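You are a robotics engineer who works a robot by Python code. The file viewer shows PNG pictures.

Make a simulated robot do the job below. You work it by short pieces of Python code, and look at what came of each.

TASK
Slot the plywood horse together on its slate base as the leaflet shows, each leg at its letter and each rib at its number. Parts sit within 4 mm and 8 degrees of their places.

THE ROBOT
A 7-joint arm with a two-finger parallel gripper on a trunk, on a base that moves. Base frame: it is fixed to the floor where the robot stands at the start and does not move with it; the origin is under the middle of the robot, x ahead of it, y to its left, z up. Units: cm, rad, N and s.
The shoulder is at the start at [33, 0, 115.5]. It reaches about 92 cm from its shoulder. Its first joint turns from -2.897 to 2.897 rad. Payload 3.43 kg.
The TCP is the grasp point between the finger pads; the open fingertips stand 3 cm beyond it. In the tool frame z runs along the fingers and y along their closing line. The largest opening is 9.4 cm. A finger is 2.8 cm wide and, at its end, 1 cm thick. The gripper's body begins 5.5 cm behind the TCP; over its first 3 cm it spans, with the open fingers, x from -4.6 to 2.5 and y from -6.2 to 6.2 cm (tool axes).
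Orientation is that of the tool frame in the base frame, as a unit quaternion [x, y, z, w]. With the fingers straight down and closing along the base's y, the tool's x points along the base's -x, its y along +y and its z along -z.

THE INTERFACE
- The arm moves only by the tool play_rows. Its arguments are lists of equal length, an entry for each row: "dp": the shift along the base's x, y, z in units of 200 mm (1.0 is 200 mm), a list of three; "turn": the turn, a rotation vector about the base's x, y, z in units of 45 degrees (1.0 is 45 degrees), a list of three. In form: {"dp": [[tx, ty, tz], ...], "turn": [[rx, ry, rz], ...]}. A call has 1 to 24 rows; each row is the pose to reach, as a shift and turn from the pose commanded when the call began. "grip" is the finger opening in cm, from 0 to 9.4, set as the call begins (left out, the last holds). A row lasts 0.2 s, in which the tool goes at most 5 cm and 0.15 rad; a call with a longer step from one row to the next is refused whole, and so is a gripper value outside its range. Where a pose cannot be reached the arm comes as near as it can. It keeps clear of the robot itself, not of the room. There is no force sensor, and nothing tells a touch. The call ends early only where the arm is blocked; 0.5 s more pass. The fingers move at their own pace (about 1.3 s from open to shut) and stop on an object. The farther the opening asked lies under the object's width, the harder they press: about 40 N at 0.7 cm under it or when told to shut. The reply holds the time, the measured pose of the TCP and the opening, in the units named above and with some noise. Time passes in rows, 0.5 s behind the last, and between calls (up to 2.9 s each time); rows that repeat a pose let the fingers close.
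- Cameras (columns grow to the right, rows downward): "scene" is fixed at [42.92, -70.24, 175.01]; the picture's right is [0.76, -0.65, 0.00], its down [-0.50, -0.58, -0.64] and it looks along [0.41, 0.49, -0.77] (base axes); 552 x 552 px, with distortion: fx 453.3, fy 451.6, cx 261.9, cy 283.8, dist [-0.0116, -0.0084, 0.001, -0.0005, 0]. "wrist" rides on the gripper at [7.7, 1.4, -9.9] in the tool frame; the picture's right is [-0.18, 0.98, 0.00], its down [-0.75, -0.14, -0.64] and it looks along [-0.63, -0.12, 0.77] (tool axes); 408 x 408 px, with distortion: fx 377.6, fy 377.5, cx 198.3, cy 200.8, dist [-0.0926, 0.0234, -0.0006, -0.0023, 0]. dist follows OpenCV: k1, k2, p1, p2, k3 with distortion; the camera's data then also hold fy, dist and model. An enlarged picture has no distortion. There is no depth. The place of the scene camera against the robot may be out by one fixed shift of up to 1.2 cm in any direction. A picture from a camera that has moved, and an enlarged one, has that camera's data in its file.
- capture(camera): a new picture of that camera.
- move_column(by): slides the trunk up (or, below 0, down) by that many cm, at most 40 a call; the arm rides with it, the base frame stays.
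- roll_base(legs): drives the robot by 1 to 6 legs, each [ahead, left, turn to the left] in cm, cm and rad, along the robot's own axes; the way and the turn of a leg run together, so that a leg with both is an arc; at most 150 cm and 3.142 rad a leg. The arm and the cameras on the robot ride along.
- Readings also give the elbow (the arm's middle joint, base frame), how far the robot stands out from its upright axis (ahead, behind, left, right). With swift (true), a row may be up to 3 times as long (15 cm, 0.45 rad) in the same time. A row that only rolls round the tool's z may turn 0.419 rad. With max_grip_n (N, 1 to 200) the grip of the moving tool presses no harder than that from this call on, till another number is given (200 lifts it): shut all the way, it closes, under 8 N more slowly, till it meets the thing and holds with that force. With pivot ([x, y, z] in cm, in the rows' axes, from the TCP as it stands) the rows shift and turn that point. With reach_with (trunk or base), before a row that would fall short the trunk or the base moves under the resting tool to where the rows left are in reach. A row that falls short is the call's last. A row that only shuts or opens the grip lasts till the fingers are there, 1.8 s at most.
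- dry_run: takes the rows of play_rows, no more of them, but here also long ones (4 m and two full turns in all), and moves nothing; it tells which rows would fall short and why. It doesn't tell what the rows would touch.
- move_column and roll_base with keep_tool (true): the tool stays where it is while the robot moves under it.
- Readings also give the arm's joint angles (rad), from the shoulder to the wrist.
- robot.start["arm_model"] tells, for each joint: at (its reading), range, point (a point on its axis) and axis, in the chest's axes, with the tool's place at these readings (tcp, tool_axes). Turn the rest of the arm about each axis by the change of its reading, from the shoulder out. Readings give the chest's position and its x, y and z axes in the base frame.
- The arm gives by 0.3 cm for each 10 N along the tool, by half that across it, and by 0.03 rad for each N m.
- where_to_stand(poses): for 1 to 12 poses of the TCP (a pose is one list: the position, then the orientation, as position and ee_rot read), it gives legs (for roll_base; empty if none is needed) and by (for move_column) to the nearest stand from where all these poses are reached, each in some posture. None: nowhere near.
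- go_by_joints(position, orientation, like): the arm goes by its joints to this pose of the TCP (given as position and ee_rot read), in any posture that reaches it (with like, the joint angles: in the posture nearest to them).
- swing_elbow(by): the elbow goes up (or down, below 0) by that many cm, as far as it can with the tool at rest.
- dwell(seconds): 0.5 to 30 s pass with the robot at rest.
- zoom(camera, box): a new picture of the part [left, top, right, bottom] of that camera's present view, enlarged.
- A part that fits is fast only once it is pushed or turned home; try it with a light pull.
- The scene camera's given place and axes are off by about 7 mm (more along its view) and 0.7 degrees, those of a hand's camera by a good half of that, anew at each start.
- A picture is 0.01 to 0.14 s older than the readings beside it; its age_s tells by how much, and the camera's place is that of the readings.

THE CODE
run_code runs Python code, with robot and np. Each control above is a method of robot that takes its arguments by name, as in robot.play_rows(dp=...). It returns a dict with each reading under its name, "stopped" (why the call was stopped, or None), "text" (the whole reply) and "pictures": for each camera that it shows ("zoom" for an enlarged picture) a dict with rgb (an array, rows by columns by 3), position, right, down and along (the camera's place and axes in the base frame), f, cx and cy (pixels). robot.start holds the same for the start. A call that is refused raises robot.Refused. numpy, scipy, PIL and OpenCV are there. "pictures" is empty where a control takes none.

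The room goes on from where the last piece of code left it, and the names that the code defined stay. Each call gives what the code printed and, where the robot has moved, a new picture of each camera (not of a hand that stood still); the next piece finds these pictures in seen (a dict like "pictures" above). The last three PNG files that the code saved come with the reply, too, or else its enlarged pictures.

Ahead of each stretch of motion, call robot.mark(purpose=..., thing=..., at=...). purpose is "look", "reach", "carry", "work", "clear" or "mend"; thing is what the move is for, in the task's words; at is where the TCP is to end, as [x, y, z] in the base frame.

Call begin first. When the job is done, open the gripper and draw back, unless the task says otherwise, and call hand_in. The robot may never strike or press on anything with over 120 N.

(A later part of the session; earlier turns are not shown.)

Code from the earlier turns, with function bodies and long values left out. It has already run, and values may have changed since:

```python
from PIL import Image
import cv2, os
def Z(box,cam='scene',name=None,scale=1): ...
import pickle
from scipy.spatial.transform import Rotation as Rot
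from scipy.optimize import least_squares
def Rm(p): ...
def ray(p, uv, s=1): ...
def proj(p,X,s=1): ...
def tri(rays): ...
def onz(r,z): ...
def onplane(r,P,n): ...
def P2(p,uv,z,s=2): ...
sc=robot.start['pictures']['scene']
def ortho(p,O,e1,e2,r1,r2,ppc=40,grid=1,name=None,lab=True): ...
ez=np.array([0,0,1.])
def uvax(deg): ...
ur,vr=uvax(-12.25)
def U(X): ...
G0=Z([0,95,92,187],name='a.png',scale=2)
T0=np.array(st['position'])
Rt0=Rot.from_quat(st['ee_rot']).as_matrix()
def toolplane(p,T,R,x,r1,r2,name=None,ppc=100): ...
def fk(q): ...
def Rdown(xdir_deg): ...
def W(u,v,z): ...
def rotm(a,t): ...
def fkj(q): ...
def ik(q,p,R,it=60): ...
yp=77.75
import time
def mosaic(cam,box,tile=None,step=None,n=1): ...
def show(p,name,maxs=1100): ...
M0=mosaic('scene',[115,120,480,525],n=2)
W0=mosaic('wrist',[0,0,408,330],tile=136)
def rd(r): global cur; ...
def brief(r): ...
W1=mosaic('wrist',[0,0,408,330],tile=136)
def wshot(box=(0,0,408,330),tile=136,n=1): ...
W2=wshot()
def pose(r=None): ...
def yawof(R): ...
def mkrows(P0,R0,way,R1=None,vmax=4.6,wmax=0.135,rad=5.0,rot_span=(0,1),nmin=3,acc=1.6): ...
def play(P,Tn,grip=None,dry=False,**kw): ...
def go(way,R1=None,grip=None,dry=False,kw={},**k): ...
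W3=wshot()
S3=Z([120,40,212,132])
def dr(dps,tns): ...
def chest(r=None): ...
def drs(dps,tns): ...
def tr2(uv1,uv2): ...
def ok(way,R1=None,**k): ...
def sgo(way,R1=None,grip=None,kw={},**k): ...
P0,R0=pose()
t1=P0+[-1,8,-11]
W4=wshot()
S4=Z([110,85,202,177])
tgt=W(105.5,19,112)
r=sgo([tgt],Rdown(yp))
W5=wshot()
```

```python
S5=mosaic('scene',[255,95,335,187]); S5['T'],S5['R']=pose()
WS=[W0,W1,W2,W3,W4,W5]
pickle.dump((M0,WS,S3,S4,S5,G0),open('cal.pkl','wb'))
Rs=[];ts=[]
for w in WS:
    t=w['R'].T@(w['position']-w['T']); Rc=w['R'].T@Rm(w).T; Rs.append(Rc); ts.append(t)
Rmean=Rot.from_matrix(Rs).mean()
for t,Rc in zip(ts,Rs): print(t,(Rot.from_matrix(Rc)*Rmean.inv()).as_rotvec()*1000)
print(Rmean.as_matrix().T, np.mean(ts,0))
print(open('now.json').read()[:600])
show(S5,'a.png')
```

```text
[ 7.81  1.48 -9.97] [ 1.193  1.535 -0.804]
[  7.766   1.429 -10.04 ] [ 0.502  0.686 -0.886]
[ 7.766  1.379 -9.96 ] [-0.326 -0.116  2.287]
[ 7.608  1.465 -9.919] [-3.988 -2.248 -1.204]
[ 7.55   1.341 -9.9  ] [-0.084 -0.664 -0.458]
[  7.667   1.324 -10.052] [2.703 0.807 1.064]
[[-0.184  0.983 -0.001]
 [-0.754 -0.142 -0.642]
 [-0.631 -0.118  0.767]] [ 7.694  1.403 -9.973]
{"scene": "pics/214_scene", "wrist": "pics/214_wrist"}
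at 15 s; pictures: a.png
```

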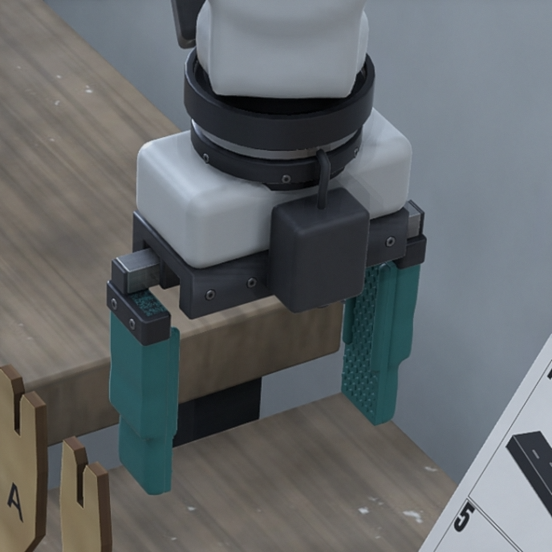

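```python
CAL={'scene':np.zeros(6),'wrist':np.zeros(6)}
def fix(p,cal=None,extra=None):
    cam=p.get('cam') or ('scene' if np.linalg.norm(p['position']-sc['position'])<0.01 else 'wrist')
    c=(cal or CAL)[cam]
    if extra is not None: c=c+extra
    R=Rm(p); R2=Rot.from_rotvec(c[3:]/100).as_matrix().T@R
    q=dict(p); q.update(position=np.array(p['position'])+R.T@c[:3],right=R2[0],down=R2[1],along=R2[2],cam=cam); return q
def gray(p):
    if '_g' not in p: p['_g']=cv2.cvtColor(p['rgb'].astype(np.uint8),cv2.COLOR_RGB2GRAY).astype(np.float32)
    return p['_g']
def patch(p,X,e1,e2,h,ppc):
    n=int(round(h*ppc)); a=np.arange(-n,n+1)/ppc; A,B=np.meshgrid(a,a)
    uv=proj(p,X+A.reshape(-1,1)*e1+B.reshape(-1,1)*e2).astype(np.float32); g=gray(p); m=2*n+1
    inside=(uv[:,0]>8)&(uv[:,1]>14)&(uv[:,0]<g.shape[1]-9)&(uv[:,1]<g.shape[0]-9)
    return cv2.remap(g,uv[:,0].reshape(m,m),uv[:,1].reshape(m,m),cv2.INTER_CUBIC),inside.reshape(m,m)
def match(pr,pv,X,e1,e2,h,srch,ppc=30,Xv=None,blur=1.2):
    Xv=X if Xv is None else Xv
    t,it=patch(pr,X,e1,e2,h,ppc); s,is_=patch(pv,Xv,e1,e2,h+srch,ppc)
    if not it.all() or is_.mean()<0.5: return None
    t=cv2.GaussianBlur(t,(0,0),blur); s=cv2.GaussianBlur(s,(0,0),blur)
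    c=cv2.matchTemplate(s,t,cv2.TM_CCOEFF_NORMED); j,i=np.unravel_index(np.argmax(c),c.shape)
    if min(i,j)<1 or j>c.shape[0]-2 or i>c.shape[1]-2 or not is_[j:j+t.shape[0],i:i+t.shape[1]].all(): return None
    d=c[j-1:j+2,i-1:i+2].astype(float); g=np.array([d[1,2]-d[1,0],d[2,1]-d[0,1]])/2
    Hh=np.array([[d[1,2]+d[1,0]-2*d[1,1],(d[2,2]+d[0,0]-d[0,2]-d[2,0])/4],[0,d[2,1]+d[0,1]-2*d[1,1]]]);Hh[1,0]=Hh[0,1]
    o=np.clip(-np.linalg.solve(Hh-1e-9*np.eye(2),g),-1,1); n=(c.shape[0]-1)/2
    Y=Xv+e1*(i+o[0]-n)/ppc+e2*(j+o[1]-n)/ppc
    return Y,float(c[j,i])
for p in [M0]+WS: gray(p)
# hand-picked first matches (pictures shown at known scales)
def sv(p,maxs): return min(1,maxs/max(p['rgb'].shape[:2]))
sM=1100/2438; sW=sv(W1,1100); sW0=sv(W0,900)
man={'D':{'M':(317,101),2:(545,594)},'A':{'M':(368,161),1:(306,773),2:(343,596),3:(730,444)},'B':{'M':(398,196),3:(611,505)},'C':{'M':(455,264),3:(416,600)},
 '8':{'M':(239,185),1:(611,490),2:(596,364),3:(916,18)},'11':{'M':(307,252),2:(271,402),3:(556,271)},'10':{'M':(391,367),3:(264,441)},
 '6':{'M':(168,215),0:(473,562),1:(618,309),2:(600,204)},'5':{'M':(200,266),0:(341,563),1:(396,311),2:(418,206)},
 'slC':{'M':(454,692),5:(320,670)},'slotC':{'M':(434,699),5:(290,671)},'lf':{'M':(703,541),5:(792,511)},'lf2':{'M':(490,285),3:(688,464)},'rk':{'M':(540,446),5:(611,312),3:(319,547)},'slcorner':{'M':(429,572),5:(316,513)}}
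VIEWS={'M':M0}; VIEWS.update({i:w for i,w in enumerate(WS)})
OBS=[]
for k,d in man.items():
    for v,uv in d.items():
        s=sM if v=='M' else (sW0 if v==0 else sW); OBS.append((k,v,(np.array(uv)+0.5)/s-0.5))
def ba(OBS,pernoise=None,verbose=True,fs=1.0,X0=None):
    names=sorted({o[0] for o in OBS},key=str); vs=sorted({o[1] for o in OBS},key=str); wv=[v for v in vs if VIEWS[v]['cam']=='wrist']
    FX={v:fix(VIEWS[v]) for v in vs}
    X=np.array([tri([ray(FX[v],uv) for k,v,uv in OBS if k==n])[0] for n in names]); ni={n:i for i,n in enumerate(names)}
    by={v:(np.array([ni[k] for k,vv,uv in OBS if vv==v]),np.array([uv for k,vv,uv in OBS if vv==v])) for v in vs}
    nw=len(wv) if pernoise is not None else 0
    def res(x,full=False):
        cal={'scene':x[:6],'wrist':x[6:12]}; E=x[12:12+6*nw].reshape(-1,6); Pn=x[12+6*nw:].reshape(-1,3); out=[]
        for v in vs:
            p=fix(VIEWS[v],cal,E[wv.index(v)] if nw and v in wv else None); out.append((proj(p,Pn[by[v][0]])-by[v][1]).ravel()/(1.0 if VIEWS[v]['cam']=='scene' else 0.5))
        if full: return out
        out+= [x[:3]/1.2,x[3:6]/1.0,x[6:9]/0.35,x[9:12]/0.6]
        if nw: out.append((E/np.repeat(pernoise,3)).ravel())
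        return np.concatenate(out)
    x0=np.r_[CAL['scene'],CAL['wrist'],np.zeros(6*nw),X.ravel()]
    from scipy.sparse import lil_matrix
    m=len(res(x0)); Sp=lil_matrix((m,len(x0)),dtype=int); row=0; g=12+6*nw
    for v in vs:
        for i in by[v][0]: Sp[row:row+2,:g]=1; Sp[row:row+2,g+3*i:g+3*i+3]=1; row+=2
    Sp[row:,:g]=1
    from scipy.optimize._numdiff import approx_derivative, group_columns
    Sp=Sp.tocsr(); grp=group_columns(Sp)
    jac=lambda x: approx_derivative(res,x,method='2-point',abs_step=1e-5,sparsity=(Sp,grp)).toarray()
    s=least_squares(res,x0,jac=jac,loss='soft_l1',f_scale=fs,max_nfev=40); x=s.x
    cov=np.linalg.inv(s.jac.T@s.jac+1e-9*np.eye(len(x)))
    R_=res(x,True)
    if verbose:
        print('scene',x[:6],'+-',np.sqrt(np.diag(cov))[:6]); print('wrist',x[6:12],'+-',np.sqrt(np.diag(cov))[6:12])
        for v,r_ in zip(vs,R_): print(' view',v,len(r_)//2,'med',np.round(np.median(np.linalg.norm(r_.reshape(-1,2),axis=1)),2),'max',np.round(np.abs(r_).max(),1), x[12+6*wv.index(v):18+6*wv.index(v)] if nw and v in wv else '')
    err={}
    for v,r_ in zip(vs,R_):
        for i,e in zip(by[v][0],np.linalg.norm(r_.reshape(-1,2),axis=1)): err[(names[i],v)]=e
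    return {'scene':x[:6],'wrist':x[6:12]},dict(zip(names,x[g:].reshape(-1,3))),err,{v:x[12+6*i:18+6*i] for i,v in enumerate(wv)} if nw else {}
cal,PTS,err,EX=ba(OBS,fs=3)
for k,X in PTS.items(): print(k,X,np.round(U(X),2))
```

```text
scene [-0.795 -0.887 -0.715 -0.277 -0.502 -2.792] +- [0.344 0.464 0.452 0.321 0.269 0.204]
wrist [-0.835 -0.606  0.044 -0.664  1.466  0.521] +- [0.101 0.242 0.28  0.117 0.138 0.106]
 view 0 2 med 1.55 max 1.9 
 view 1 4 med 1.17 max 2.7 
 view 2 6 med 3.37 max 5.2 
 view 3 8 med 1.65 max 7.3 
 view 5 5 med 0.68 max 2.3 
 view M 15 med 1.96 max 10.8 
10 [94.66  -6.284 88.687] [93.84 13.94]
11 [98.046 12.097 88.921] [93.25 32.63]
5 [90.504 22.459 83.193] [83.68 41.15]
6 [92.394 32.488 83.107] [83.4  51.35]
8 [101.728  30.871  84.385] [92.86 51.75]
A [108.053  14.085  94.966] [102.6   36.69]
B [106.959   7.637  95.044] [102.9   30.16]
C [104.656  -4.076  95.212] [103.14  18.22]
D [109.955  25.81   95.341] [101.98  48.55]
lf [110.919 -35.175  76.731] [115.86 -10.84]
lf2 [120.056   5.856  76.264] [116.08  31.2 ]
rk [105.551 -17.501  79.138] [106.86   5.29]
slC [ 79.991 -33.583  79.415] [ 85.3  -15.85]
slcorner [ 86.361 -22.439  79.352] [89.16 -3.6 ]
slotC [ 78.164 -32.958  79.36 ] [ 83.38 -15.62]
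at 15 s; pictures: none, as the robot has not moved
```

```python
CAL.update(cal)
def planes_from_cal():
    Mf=fix(M0); pl=[]
    zt=(PTS['lf'][2]+PTS['lf2'][2])/2
    a=PTS['lf2'];b=PTS['lf']; e1=(b-a)/np.linalg.norm(b-a)
    o,d=ray(Mf,(np.array([897,303])+.5)/sM-.5); t=np.dot(b-o,e1)/np.dot(d,e1); top=o+t*d; e2=(top-b)/np.linalg.norm(top-b)
    print('leaflet',np.linalg.norm(b-a),np.linalg.norm(top-b),top,zt)
    return zt,(a,e1,e2)
zt,LF=planes_from_cal()
Mf=fix(M0)
def corners(p,O,e1,e2,r1,r2,nmax,mind,q=0.02,ppc=20):
    im=ortho(p,O,e1,e2,r1,r2,ppc=ppc,grid=0); g=cv2.GaussianBlur(cv2.cvtColor(im,cv2.COLOR_RGB2GRAY),(0,0),1)
    c=cv2.goodFeaturesToTrack(g,nmax,q,mind*ppc,blockSize=15)
    return [O+e1*(r1[0]+(x+.5)/ppc)+e2*(r2[1]-(y+.5)/ppc) for x,y in c[:,0]]
FE={}
for i,X in enumerate(corners(Mf,LF[0],LF[1],LF[2],(2,40),(2,27),45,3)): FE['L%d'%i]=dict(X=X,e1=LF[1],e2=LF[2],h=1.5,ref='M')
for k in ['A','B','C','D','8','11','10','5','6']: FE[k]=dict(X=PTS[k],e1=vr,e2=ez,h=1.15,ref='M')
FE['slC']=dict(X=PTS['slC'],e1=vr,e2=ur,h=1.3,ref='M'); FE['slotC']=dict(X=PTS['slotC'],e1=vr,e2=ur,h=1.8,ref='M')
# table specks
for i,(v,uv) in enumerate([(5,(544,383)),(5,(627,415)),(5,(633,282)),(5,(587,20)),(5,(738,487)),(5,(796,673)),(5,(574,694)),(3,(635,434)),(3,(833,577)),(3,(1033,183)),(2,(287,513)),(2,(515,699)),(2,(510,555)),(2,(428,634)),(2,(588,603))]):
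    FE['T%d'%i]=dict(X=onz(ray(fix(VIEWS[v]),(np.array(uv)+.5)/sW-.5),zt),e1=vr,e2=ur,h=1.0,ref=v)
FE['T20']=dict(X=onz(ray(fix(W0),(np.array([427,327])+.5)/sW0-.5),zt),e1=vr,e2=ur,h=1.2,ref=0)
for k,v,uv,u in [('13',0,(492,458),74.0),('12',0,(380,467),74.0),('15',0,(269,450),74.0),('7',1,(167,316),83.8),('4',2,(53,209),83.9),('2a',1,(448,479),93),('2b',1,(382,479),93),('9a',2,(157,374),93.5),('9b',2,(101,374),93.5),('14',1,(70,80),74.2)]:
    s=sW0 if v==0 else sW
    FE[k]=dict(X=onplane(ray(fix(VIEWS[v]),(np.array(uv)+.5)/s-.5),ur*u,ur),e1=vr,e2=ez,h=1.0,ref=v)
def autoobs(FE,srch,thr=0.8,EX={}):
    O=[];FX={v:fix(p,extra=EX.get(v)) for v,p in VIEWS.items()}
    for k,f in FE.items():
        n=np.cross(f['e1'],f['e2']); pr=FX[f['ref']]; sg=np.sign(np.dot(pr['position']-f['X'],n))
        X=onplane(ray(pr,f['uv']),f['X'],n) if 'uv' in f else f['X']; f['uv']=proj(pr,X)[0]; ob=[(k,f['ref'],f['uv'])]
        for v,p in FX.items():
            if v==f['ref']: continue
            d=p['position']-X
            if np.dot(d,n)*sg/np.linalg.norm(d)<0.15 or np.dot(-d,p['along'])<5: continue
            m=match(pr,p,X,f['e1'],f['e2'],f['h'],srch)
            if m and m[1]>thr: ob.append((k,v,proj(p,m[0])[0]))
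        if len(ob)>1: O+=ob
    return O
t=time.time()
OBS2=autoobs(FE,1.0); print(len(OBS2),time.time()-t)
cal,PT2,err,EX=ba(OBS2,fs=1.5); print(time.time()-t)
```

```text
leaflet 42.03792781062296 30.19417240353083 [125.225 -38.06  103.164] 76.49770422575861
132 3.6387369632720947
scene [-0.21   0.951  2.566 -0.197 -0.889 -3.169] +- [0.187 0.85  1.038 0.177 0.146 0.119]
wrist [-0.295 -2.596  2.288 -0.801  0.812 -0.051] +- [0.056 0.815 0.982 0.078 0.088 0.074]
 view 0 6 med 1.22 max 1.7 
 view 1 11 med 0.76 max 2.1 
 view 2 19 med 5.66 max 8.5 
 view 3 28 med 2.21 max 6.1 
 view 4 15 med 0.72 max 2.5 
 view 5 14 med 0.57 max 1.1 
 view M 39 med 0.97 max 5.1 
5.03858208656311
at 15 s; pictures: none, as the robot has not moved
```

```python
cal,PT2,err,EX=ba(OBS2,pernoise=[0.07,0.2],fs=1.5)
print(sorted([(round(e,1),k) for k,e in err.items()],key=lambda x:-x[0])[:15])
```

```text
scene [ 0.54  -0.613 -1.173 -0.193 -1.43  -1.9  ] +- [0.38  0.373 0.443 0.237 0.298 0.293]
wrist [-0.178 -0.219 -0.042 -0.412  0.379  0.376] +- [0.124 0.253 0.284 0.181 0.264 0.291]
 view 0 6 med 0.14 max 0.3 [ 0.01   0.037  0.022 -0.167  0.072  0.088]
 view 1 11 med 0.16 max 0.3 [-0.047 -0.015  0.029 -0.005 -0.073  0.103]
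 view 2 19 med 0.11 max 0.4 [ 0.04   0.016 -0.026  0.008  0.155 -0.132]
 view 3 28 med 0.09 max 0.3 [-0.049 -0.043 -0.001  0.112 -0.202 -0.054]
 view 4 15 med 0.12 max 0.4 [ 0.016 -0.01  -0.046  0.029 -0.021 -0.016]
 view 5 14 med 0.09 max 0.2 [ 0.018  0.005  0.018 -0.032  0.095  0.046]
 view M 39 med 0.09 max 0.6 
[(np.float64(0.7), ('T20', 'M')), (np.float64(0.4), ('7', 0)), (np.float64(0.4), ('6', 2)), (np.float64(0.4), ('L20', 3)), (np.float64(0.4), ('L20', 4)), (np.float64(0.4), ('7', 4)), (np.float64(0.3), ('T20', 0)), (np.float64(0.3), ('A', 1)), (np.float64(0.3), ('8', 1)), (np.float64(0.3), ('T13', 1)), (np.float64(0.3), ('7', 1)), (np.float64(0.3), ('A', 2)), (np.float64(0.3), ('L41', 3)), (np.float64(0.3), ('T1', 4)), (np.float64(0.3), ('T9', 'M'))]
at 15 s; pictures: none, as the robot has not moved
```

```python
CAL.update(cal)
MT=np.array([7.694,1.403,-9.973]); MR=Rmean.as_matrix()   # nominal wrist mount (given frame)
def toolpose_from_cam(p):
    R=Rm(p).T@MR.T; return np.array(p['position'])-R@MT,R
def fingerlines(T,R,w):
    L=[]
    for sy in (-1,1):
        y0=sy*w/2;y1=sy*(w/2+0.95)
        c=[[1.4,y0],[1.4,y1],[-1.4,y1],[-1.4,y0]]
        L.append([T+R@np.array([x,y,3.0]) for x,y in c+c[:1]])
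        for x,y in c: L.append([T+R@np.array([x,y,3.0]),T+R@np.array([x,y,0.3])])
    return L
def overlay(p,lines,name=None,s=2,crop=None,col=(255,0,0),pts=None,margin=60):
    allp=np.vstack([proj(p,np.array(l)) for l in lines])
    H_,W_=p['rgb'].shape[:2]
    if crop is None: crop=[max(0,int(allp[:,0].min()-margin)),max(0,int(allp[:,1].min()-margin)),min(W_,int(allp[:,0].max()+margin)),min(H_,int(allp[:,1].max()+margin))]
    im=Image.fromarray(p['rgb'].astype(np.uint8)).crop(crop); im=im.resize((int(im.width*s),int(im.height*s)),Image.BICUBIC); a=np.array(im)
    for i,l in enumerate(lines):
        uv=(proj(p,np.array(l))-crop[:2]+0.5)*s-0.5
        cv2.polylines(a,[np.round(uv*16).astype(np.int32)],False,col[i] if isinstance(col,list) else col,1,cv2.LINE_AA,4)
    if name: Image.fromarray(a).save(name)
    return a
def montage(ims,name):
    H_=max(i.shape[0] for i in ims); Image.fromarray(np.hstack([np.pad(i,((0,H_-i.shape[0]),(0,4),(0,0))) for i in ims])).save(name)
G0['T'],G0['R']=T0,Rt0
ims=[]
for S,w in [(G0,W0),(S3,W3),(S4,W4),(S5,W5)]:
    T1,R1_=toolpose_from_cam(w); T=(T1+S['T'])/2
    ims.append(overlay(fix(S),fingerlines(T,R1_,9.39),s=3,margin=25))
montage(ims[:3],'a.png'); montage(ims[3:],'b.png')
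T1,R1_=toolpose_from_cam(W5); overlay(fix(W5),fingerlines(T1,R1_,9.39),'c.png',s=1.3);
```

```text
at 15 s; pictures: a.png, b.png, c.png
```

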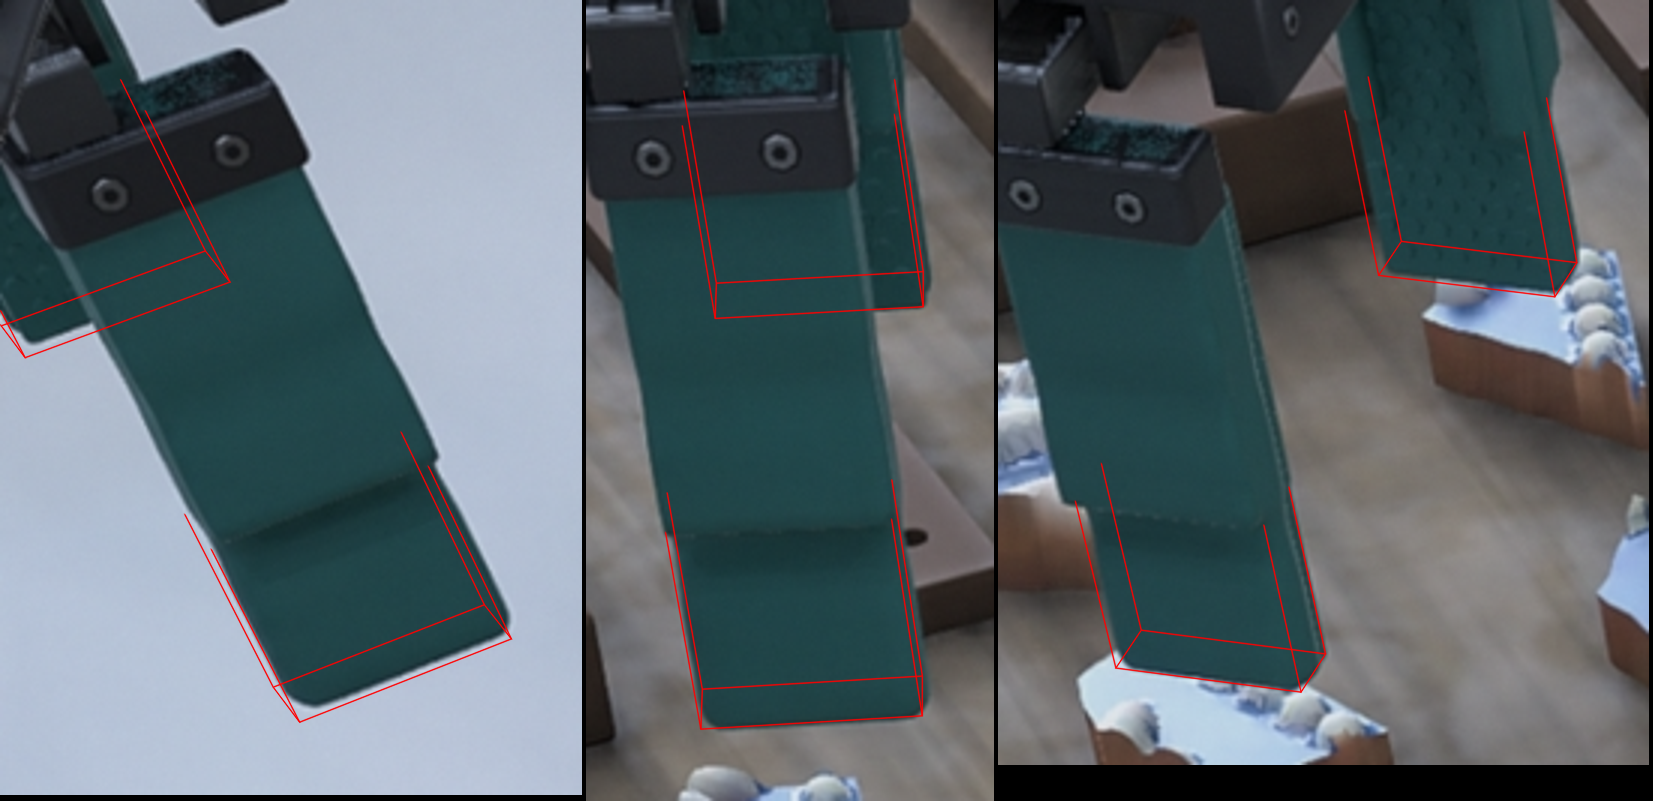

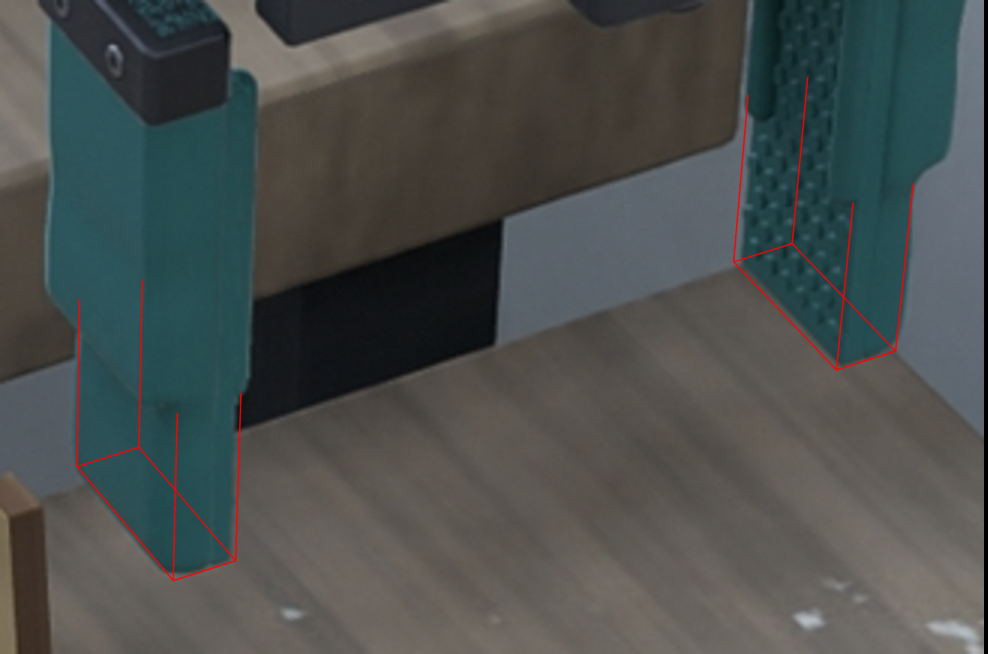

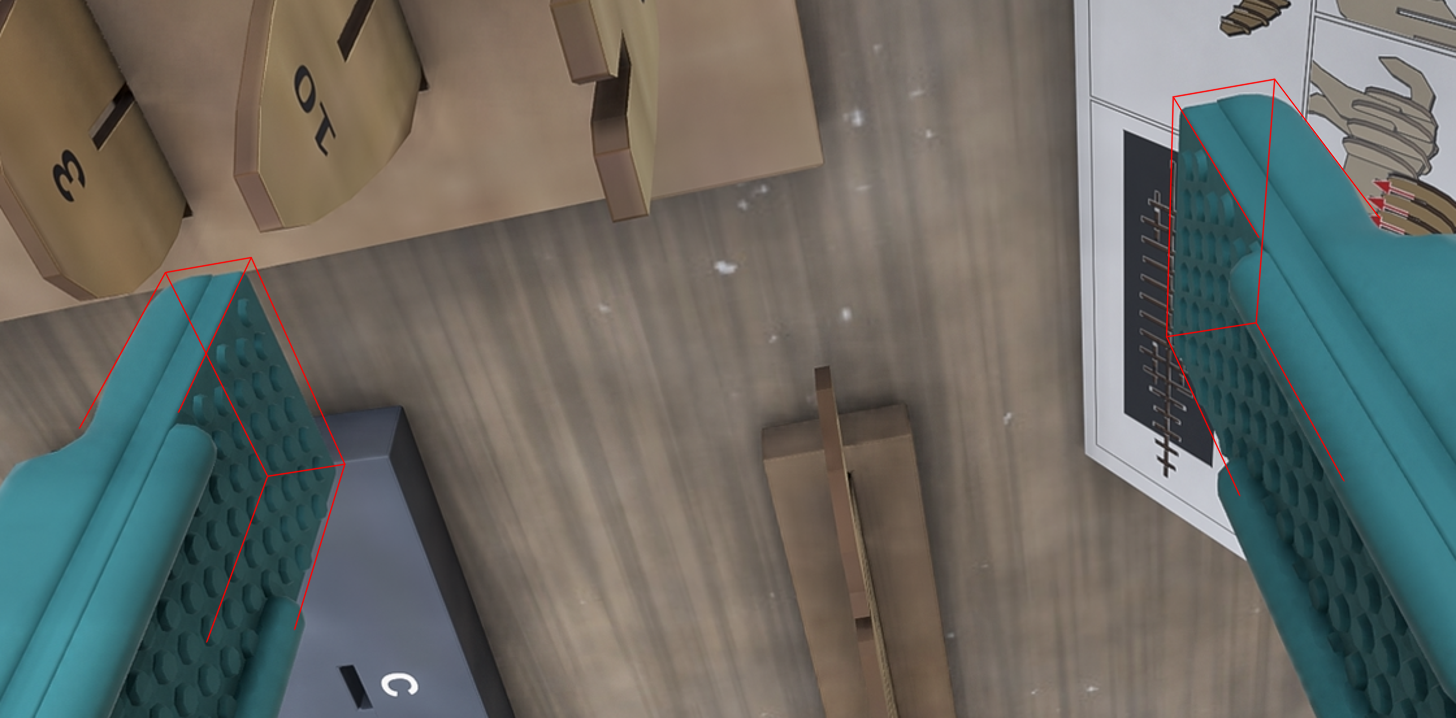

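```python
for k in FE:
    if k in PT2: FE[k]['X']=PT2[k]
Ls=np.array([PT2[k] for k in PT2 if k[0]=='L']); c=Ls.mean(0); Vt=np.linalg.svd(Ls-c)[2]; print('leaflet flat',np.abs((Ls-c)@Vt[2]).max(),Vt[2])
for k in FE:
    if k[0]=='L':
        FE[k]['e1'],FE[k]['e2']=Vt[0],Vt[1]
        if k not in PT2: FE[k]['X']=c
for k,X in PT2.items():
    if k[0]!='L': print(k,X,np.round(U(X),2))
```

```text
leaflet flat 0.01335581868289431 [ 0.847 -0.181 -0.5  ]
10 [94.776 -6.595 88.656] [94.02 13.66]
11 [98.216 11.882 88.98 ] [93.46 32.45]
12 [81.896 27.628 83.121] [74.17 44.38]
13 [83.33  35.369 82.228] [73.93 52.24]
2a [100.219  22.598  83.656] [93.14 43.35]
2b [99.586 19.223 83.613] [93.24 39.92]
4 [86.812  2.489 83.704] [84.31 20.85]
5 [90.485 22.123 83.615] [83.73 40.82]
6 [92.354 32.099 83.644] [83.44 50.96]
7 [88.665 12.357 83.897] [84.02 30.89]
8 [101.675  30.413  84.877] [92.91 51.29]
9a [96.852  4.598 85.526] [93.67 25.04]
9b [96.231  1.231 85.46 ] [93.78 21.62]
A [108.209  13.688  95.09 ] [102.84  36.34]
B [106.984   7.062  95.296] [103.05  29.6 ]
C [104.789  -4.526  95.227] [103.36  17.81]
D [110.531  25.997  95.086] [102.5   48.86]
T0 [100.491 -21.902  76.102] [102.85  -0.08]
T1 [103.97  -25.614  76.107] [107.04  -2.97]
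T10 [115.355   4.271  76.072] [111.82  28.65]
T11 [141.116  17.732  76.075] [134.14  47.27]
T12 [123.19   20.947  76.097] [115.94  46.61]
T13 [130.877  11.861  76.141] [125.38  39.36]
T2 [106.86  -18.27   76.092] [108.3    4.82]
T20 [75.642 32.172 76.077] [67.09 47.49]
T6 [ 92.741 -46.281  76.112] [100.45 -25.55]
T7 [115.488   4.32   76.071] [111.94  28.73]
T8 [136.722   7.333  76.135] [132.05  36.18]
T9 [117.735  32.603  76.104] [108.14  56.84]
slC [ 79.818 -34.003  79.555] [ 85.21 -16.29]
slotC [ 77.988 -33.386  79.54 ] [ 83.3  -16.08]
at 15 s; pictures: none, as the robot has not moved
```

```python
OBS2=autoobs(FE,0.3,thr=0.85,EX=EX); cal,PT2,err,EX=ba(OBS2,pernoise=[0.045,0.15],fs=1.0); CAL.update(cal)
for k in FE:
    if k in PT2: FE[k]['X']=PT2[k]
Mf=fix(M0)
for row in (['6','5','7','4'],['8','2a','2b','11','9a','9b','10'],['D','A','B','C']):
    P=np.array([PT2[k] for k in row]); c=np.polyfit(P[:,1],P[:,0],1); print(row,np.degrees(-np.arctan(c[0])),P[:,0]-np.polyval(c,P[:,1]))
ur,vr=uvax(-10.65)
for k,X in PT2.items():
    if k[0]!='L': print(k,X[2].round(2),np.round(U(X),2),end='; ')
uC=PT2['C']@ur; vC=PT2['C']@vr
a=ortho(Mf,ur*uC,-vr,ez,(-vC-4,-vC+6),(77,104),ppc=40)
b=ortho(fix(W3,extra=EX[3]),ur*uC,-vr,ez,(-vC-4,-vC+6),(77,104),ppc=40)
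c=ortho(fix(W5,extra=EX[5]),ur*(uC+0.6),-vr,ez,(-vC-4,-vC+6),(77,104),ppc=40)
montage([a,b,c],'a.png')
ub,vb=uvax(-14.1); zs=PT2['slC'][2]
ortho(Mf,ez*zs,-vb,ub,(-2,44),(73,93),ppc=34,name='b.png');
```

```text
scene [ 0.676 -0.627 -1.075 -0.169 -1.559 -2.041] +- [0.343 0.364 0.428 0.217 0.269 0.261]
wrist [-0.218 -0.261 -0.069 -0.397  0.502  0.227] +- [0.105 0.27  0.303 0.168 0.229 0.255]
 view 0 6 med 0.17 max 0.3 [ 0.002  0.023  0.01  -0.207  0.031  0.046]
 view 1 11 med 0.12 max 0.4 [-0.027 -0.007  0.02   0.006 -0.068  0.091]
 view 2 19 med 0.12 max 0.5 [ 0.032  0.01  -0.018 -0.002  0.197 -0.114]
 view 3 31 med 0.11 max 0.5 [-0.032 -0.031  0.009  0.123 -0.197 -0.045]
 view 4 14 med 0.13 max 0.5 [ 0.005 -0.006 -0.037  0.022 -0.018 -0.009]
 view 5 14 med 0.06 max 0.2 [ 0.013  0.004  0.008 -0.02   0.084  0.036]
 view M 41 med 0.11 max 0.8 
['6', '5', '7', '4'] -10.483821662473828 [ 0.    -0.002  0.004 -0.002]
['8', '2a', '2b', '11', '9a', '9b', '10'] -10.45362226880624 [-0.003  0.004  0.001  0.    -0.006  0.001  0.002]
['D', 'A', 'B', 'C'] -10.528168029507885 [ 0.    -0.007  0.011 -0.004]
10 88.66 [94.36 11.08]; 11 88.99 [94.29 29.87]; 12 83.14 [75.32 42.29]; 13 82.24 [75.28 50.16]; 2a 83.66 [94.26 40.77]; 2b 83.62 [94.27 37.34]; 4 83.71 [84.85 18.52]; 5 83.63 [84.79 38.48]; 6 83.66 [84.76 48.62]; 7 83.92 [84.82 28.56]; 8 84.9 [94.22 48.7 ]; 9a 85.53 [94.31 22.47]; 9b 85.46 [94.33 19.04]; A 95.09 [103.77  33.51]; B 95.3 [103.8   26.77]; C 95.22 [103.81  14.99]; D 95.09 [103.75  46.03]; T0 76.11 [102.83  -2.88]; T1 76.12 [106.93  -5.87]; T10 76.08 [112.54  25.6 ]; T11 76.09 [135.32  43.63]; T12 76.11 [117.12  43.44]; T13 76.15 [126.36  35.95]; T2 76.1 [108.4    1.88]; T20 76.09 [68.33 45.58]; T6 76.12 [ 99.76 -28.26]; T7 76.08 [112.66  25.68]; T8 76.12 [132.97  32.59];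 T9 76.12 [109.59  53.87]; slC 79.56 [ 84.78 -18.62]; slotC 79.54 [ 82.88 -18.35];
at 15 s; pictures: a.png, b.png
```

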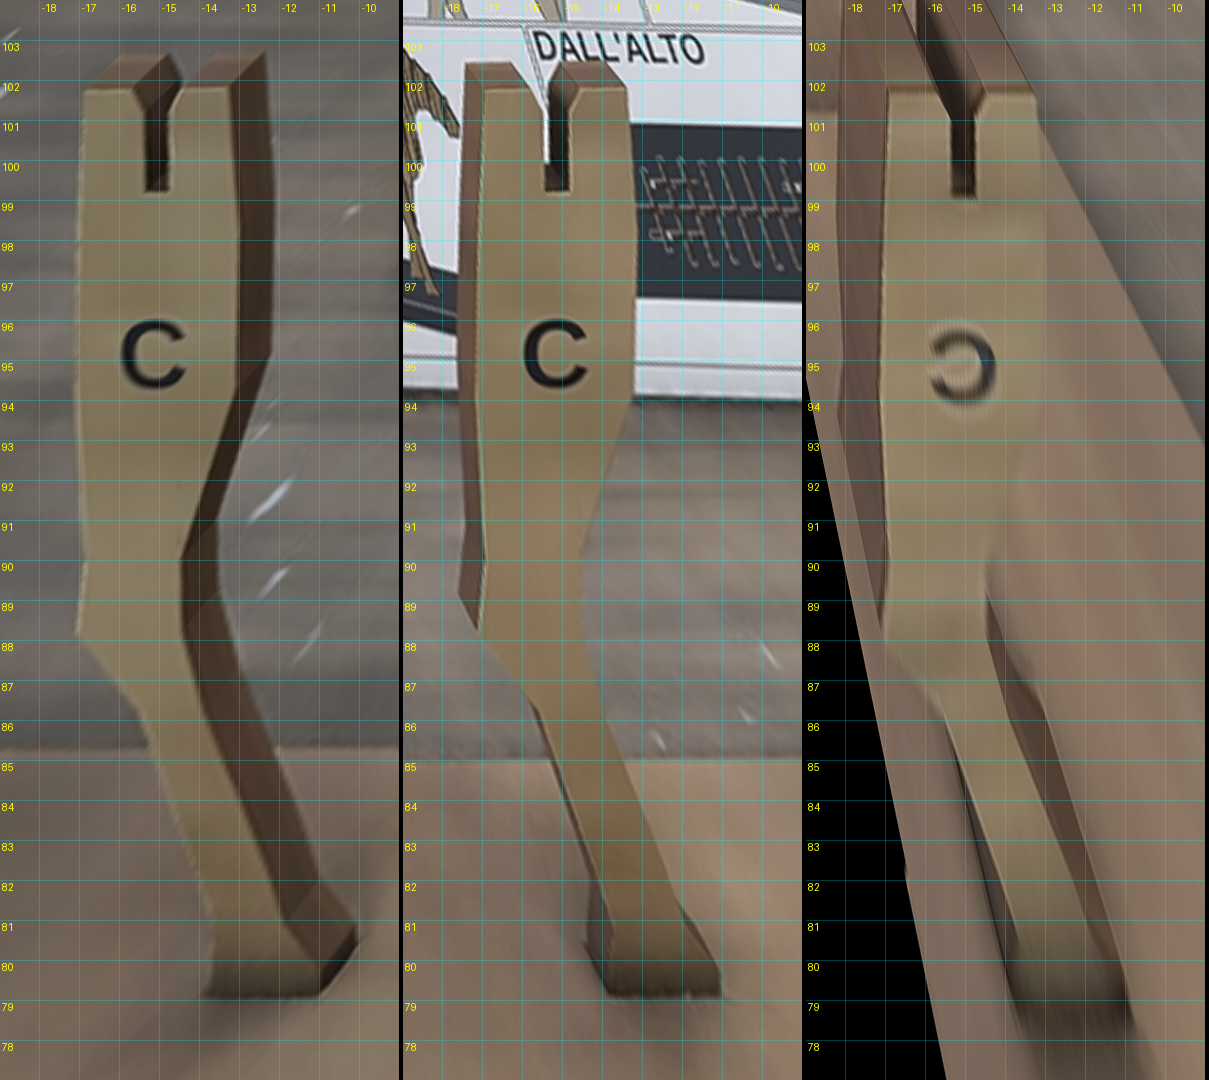

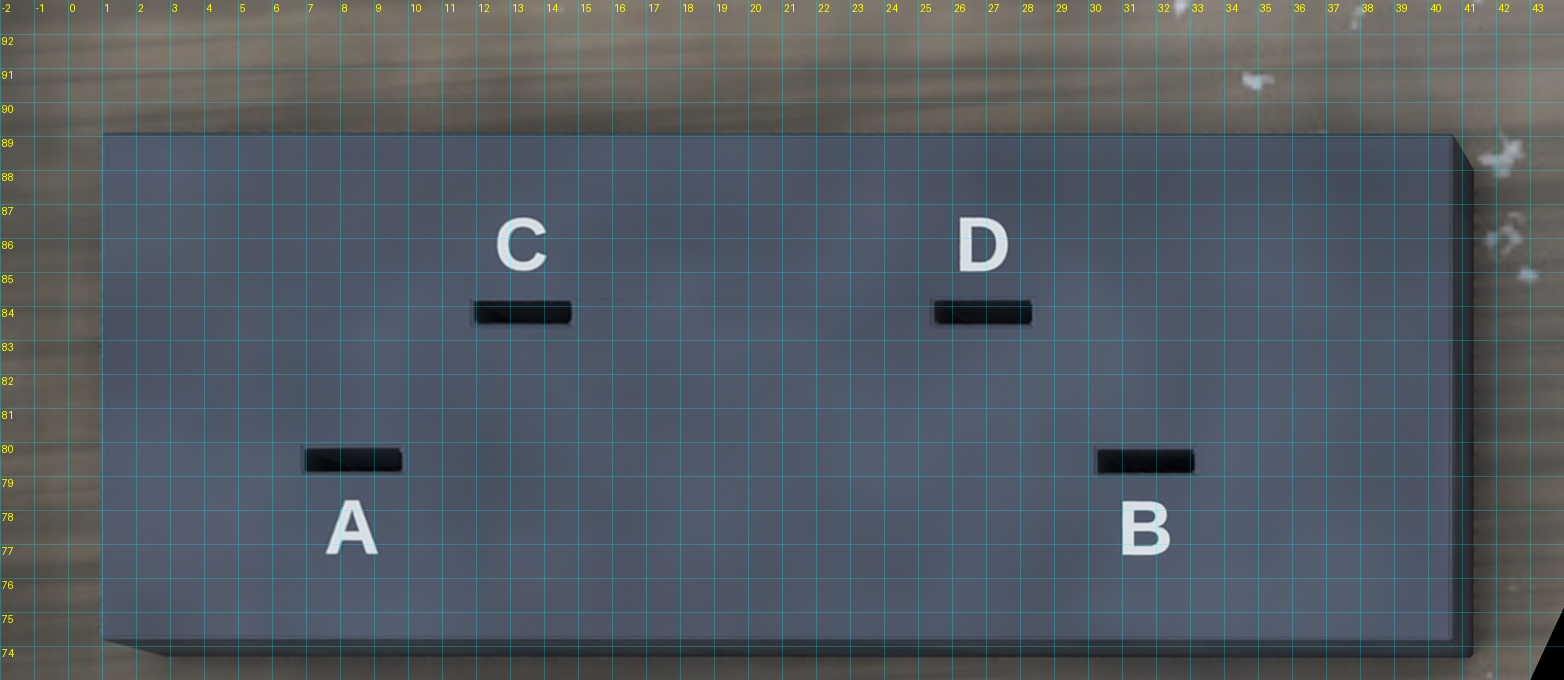

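```python
RACK=-10.48; SL=-14.1
XC=ur*(uC+0.3)+vr*15.15
ur,vr=uvax(RACK)
def meas(r=None):
    r=r or cur; T,R=pose(r); p=r.get('pictures',{}).get('wrist') or robot.capture(camera='wrist')['pictures']['wrist']
    T2,R2=toolpose_from_cam(p); return (T+T2)/2,Rot.from_matrix([R,R2]).mean().as_matrix()
CMD=list(meas()); HIST=[]
def cmove(way,R1=None,grip=None,kw={},hold=0,check=True,quiet=False,**k):
    """move the commanded pose through way; R1 final commanded orientation"""
    P,Tn=mkrows(CMD[0],CMD[1],way,R1,**k)
    if hold: P=np.vstack([P]+[P[-1:]]*hold); Tn=np.vstack([Tn]+[Tn[-1:]]*hold)
    return crows(P,Tn,grip,kw,check,quiet)
def crows(P,Tn,grip=None,kw={},check=True,quiet=False):
    P=np.array(P,float);Tn=np.array(Tn,float)
    if check:
        t=play(P,Tn,dry=True)['text']
        if 'every row is in reach' not in t: raise RuntimeError('dry run: '+t)
    r=play(P,Tn,grip,**kw)
    CMD[0]=CMD[0]+P[-1]; CMD[1]=Rot.from_rotvec(Tn[-1]).as_matrix()@CMD[1]
    if 'out of reach' in r['text'] or r['stopped']: print('!!!',r['text'])
    T,R=meas(r); e=T-CMD[0]; er=Rot.from_matrix(R@CMD[1].T).as_rotvec()
    HIST.append((r['time'],CMD[0].copy(),CMD[1].copy(),T,R,r['width']))
    if not quiet: print('t %.1f n %d cmd'%(r['time'],len(P)),CMD[0],'err',e.round(2),'rot mrad',(er*1000).round(1),'w',r['width'],'q',np.round(r['joint angles'],2),'chest z',r['chest position'][2])
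    return r
g=XC+ez*102.3
robot.mark(purpose='reach',thing='leg C',at=g.tolist())
r=cmove([g+ez*4.5,g],Rdown(90+RACK),grip=3.0,vmax=3,rot_span=(0,0.7)); print(r['pictures'].keys())
W6=wshot(box=(100,0,300,270)); S6=mosaic('scene',[245,140,335,270])
T,R=meas(); print(T-g)
a=overlay(fix(S6),fingerlines(T,R,cur['width']),s=2,margin=120); show(W6,'b.png'); Image.fromarray(a).save('a.png')
```

```text
t 16.6 n 6 cmd [105.117  -4.351 102.3  ] err [-0.05 -0.14 -0.01] rot mrad [ 3.9  1.4 -1.2] w 3.01 q [-0.9   1.25  1.72  1.59 -1.25 -1.44  1.02] chest z 140.45
dict_keys([])
[-0.054 -0.145 -0.007]
at 17 s; pictures: scene, wrist, b.png, a.png
```

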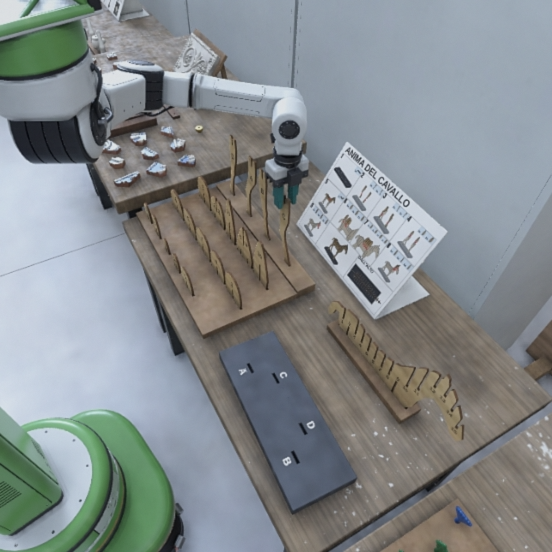

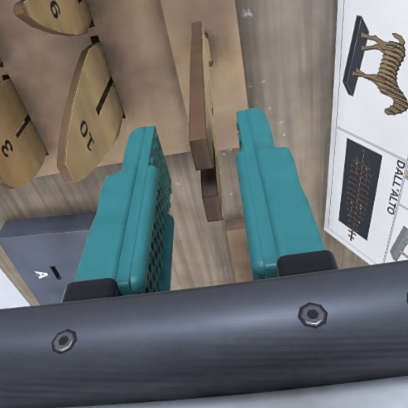

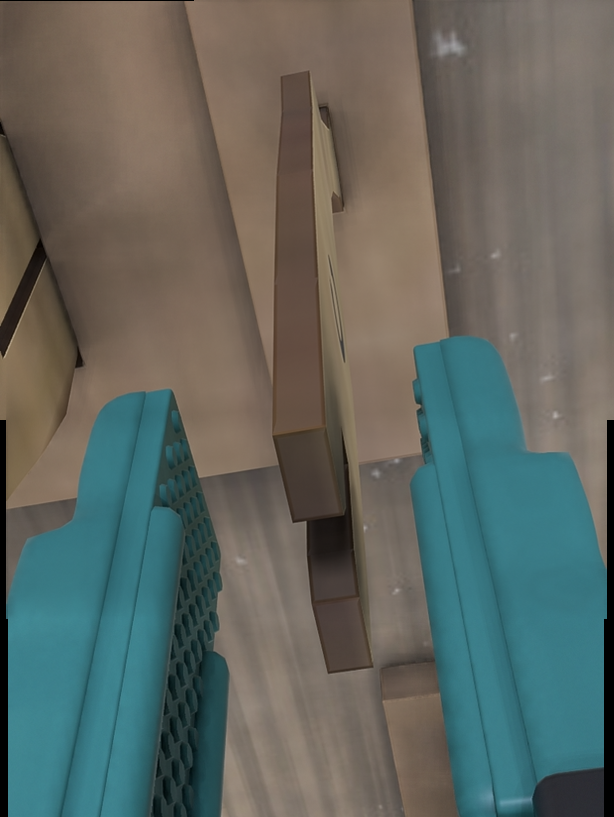

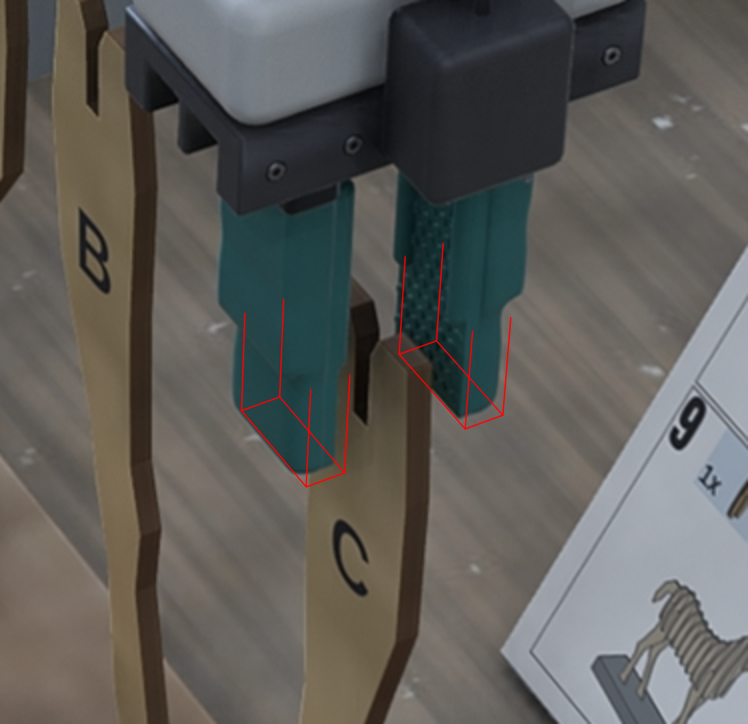

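```python
def intool(p,cal=None):
    """wrist picture with its camera given in the tool frame"""
    q=dict(p); q.update(position=MT.copy(),right=MR[:,0],down=MR[:,1],along=MR[:,2],cam='wrist'); return fix(q,cal)
ex,ey=np.eye(3)[:2]
ims=[]
for p,w in [(W5,9.39),(W6,3.0)]:
    q=intool(p)
    for sy in (-1,1):
        ims.append(ortho(q,np.array([1.4,sy*w/2,0]),ey*sy,-ez,(-0.6,1.7),(-3.4,0.6),ppc=160,grid=0.25))
montage(ims,'a.png')
q=intool(W6)
ortho(q,np.array([0,0,0.5]),ey,ex,(-1.5,1.5),(-2.5,2.5),ppc=160,grid=0.25,name='b.png');
```

```text
at 17 s; pictures: a.png, b.png
```

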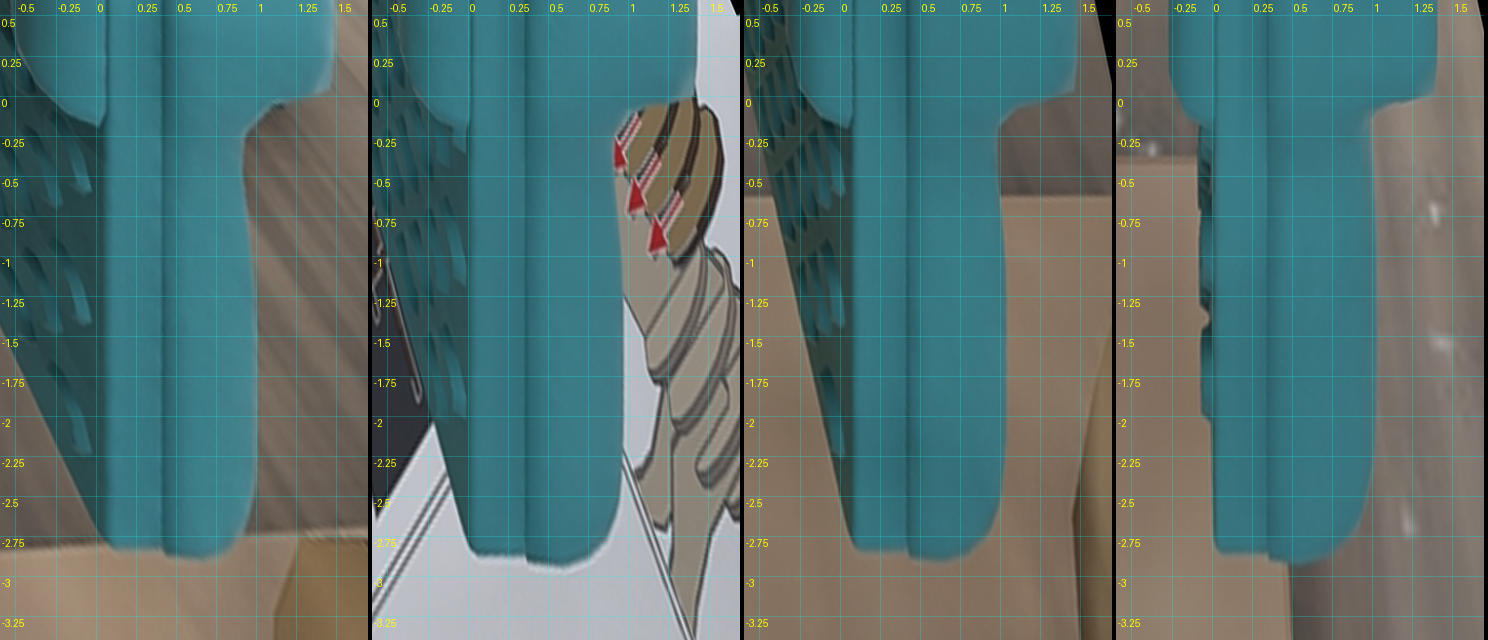

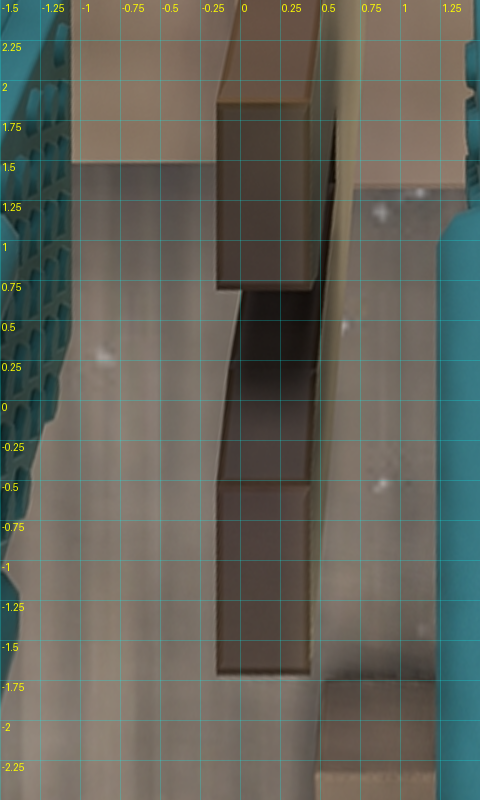

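```python
ub,vb=uvax(SL)
def B(u,s,z): return ub*u-vb*s+ez*z
d=ur*0.17+vr*0.08
robot.mark(purpose='reach',thing='leg C',at=(CMD[0]+d).tolist())
r=crows([d]*5,np.zeros((5,3)),grip=0)
print(r['width'])
```

```text
t 17.7 n 5 cmd [105.299  -4.304 102.3  ] err [ 0.02 -0.12  0.05] rot mrad [ 4.6  1.3 -1.1] w 0.47 q [-0.89  1.25  1.71  1.58 -1.25 -1.44  1.02] chest z 140.45
0.47
at 18 s; pictures: scene, wrist
```

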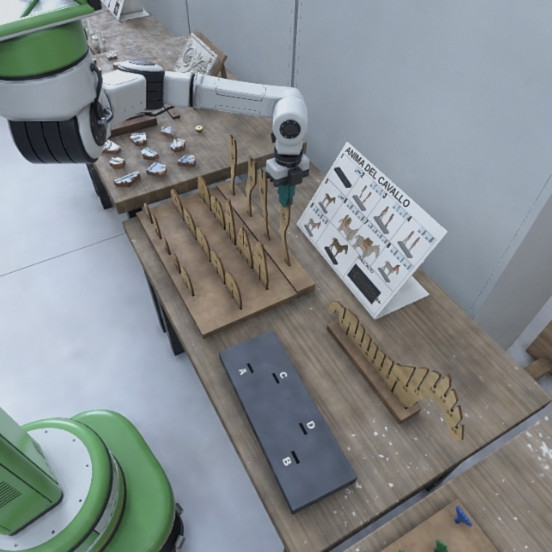

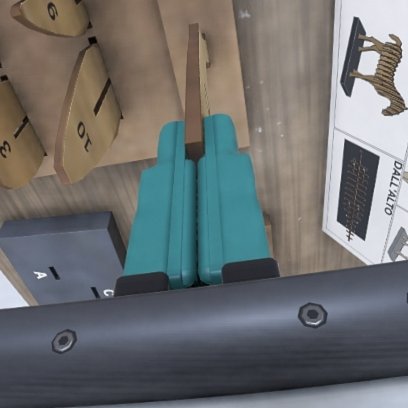

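```python
W7=wshot(box=(130,0,266,136))
p0=CMD[0].copy(); h=B(83.83,10.90,106.9)+ur*0.15+vr*0.08
R1=Rot.from_rotvec(ub*0.011).as_matrix()@Rdown(90+SL)
robot.mark(purpose='carry',thing='leg C',at=h.tolist())
r=cmove([p0+ez*7.5,W(101,4,p0[2]+7.5),h+ez*2+vr*2+ur*2,h],R1,rot_span=(0.2,0.9),rad=[3.5,6,3],vmax=4)
S8=mosaic('scene',[235,235,327,400]); W8=wshot(box=(130,0,266,136),tile=68)
show(S8,'a.png'); show(W8,'b.png')
```

```text
t 21.0 n 14 cmd [ 78.811 -30.942 106.9  ] err [ 0.04 -0.13 -0.1 ] rot mrad [-1.5 -0.8  4.3] w 0.47 q [-0.25  1.17  1.7   2.13 -1.16 -1.69 -0.07] chest z 140.23
at 21 s; pictures: scene, wrist, a.png, b.png
```

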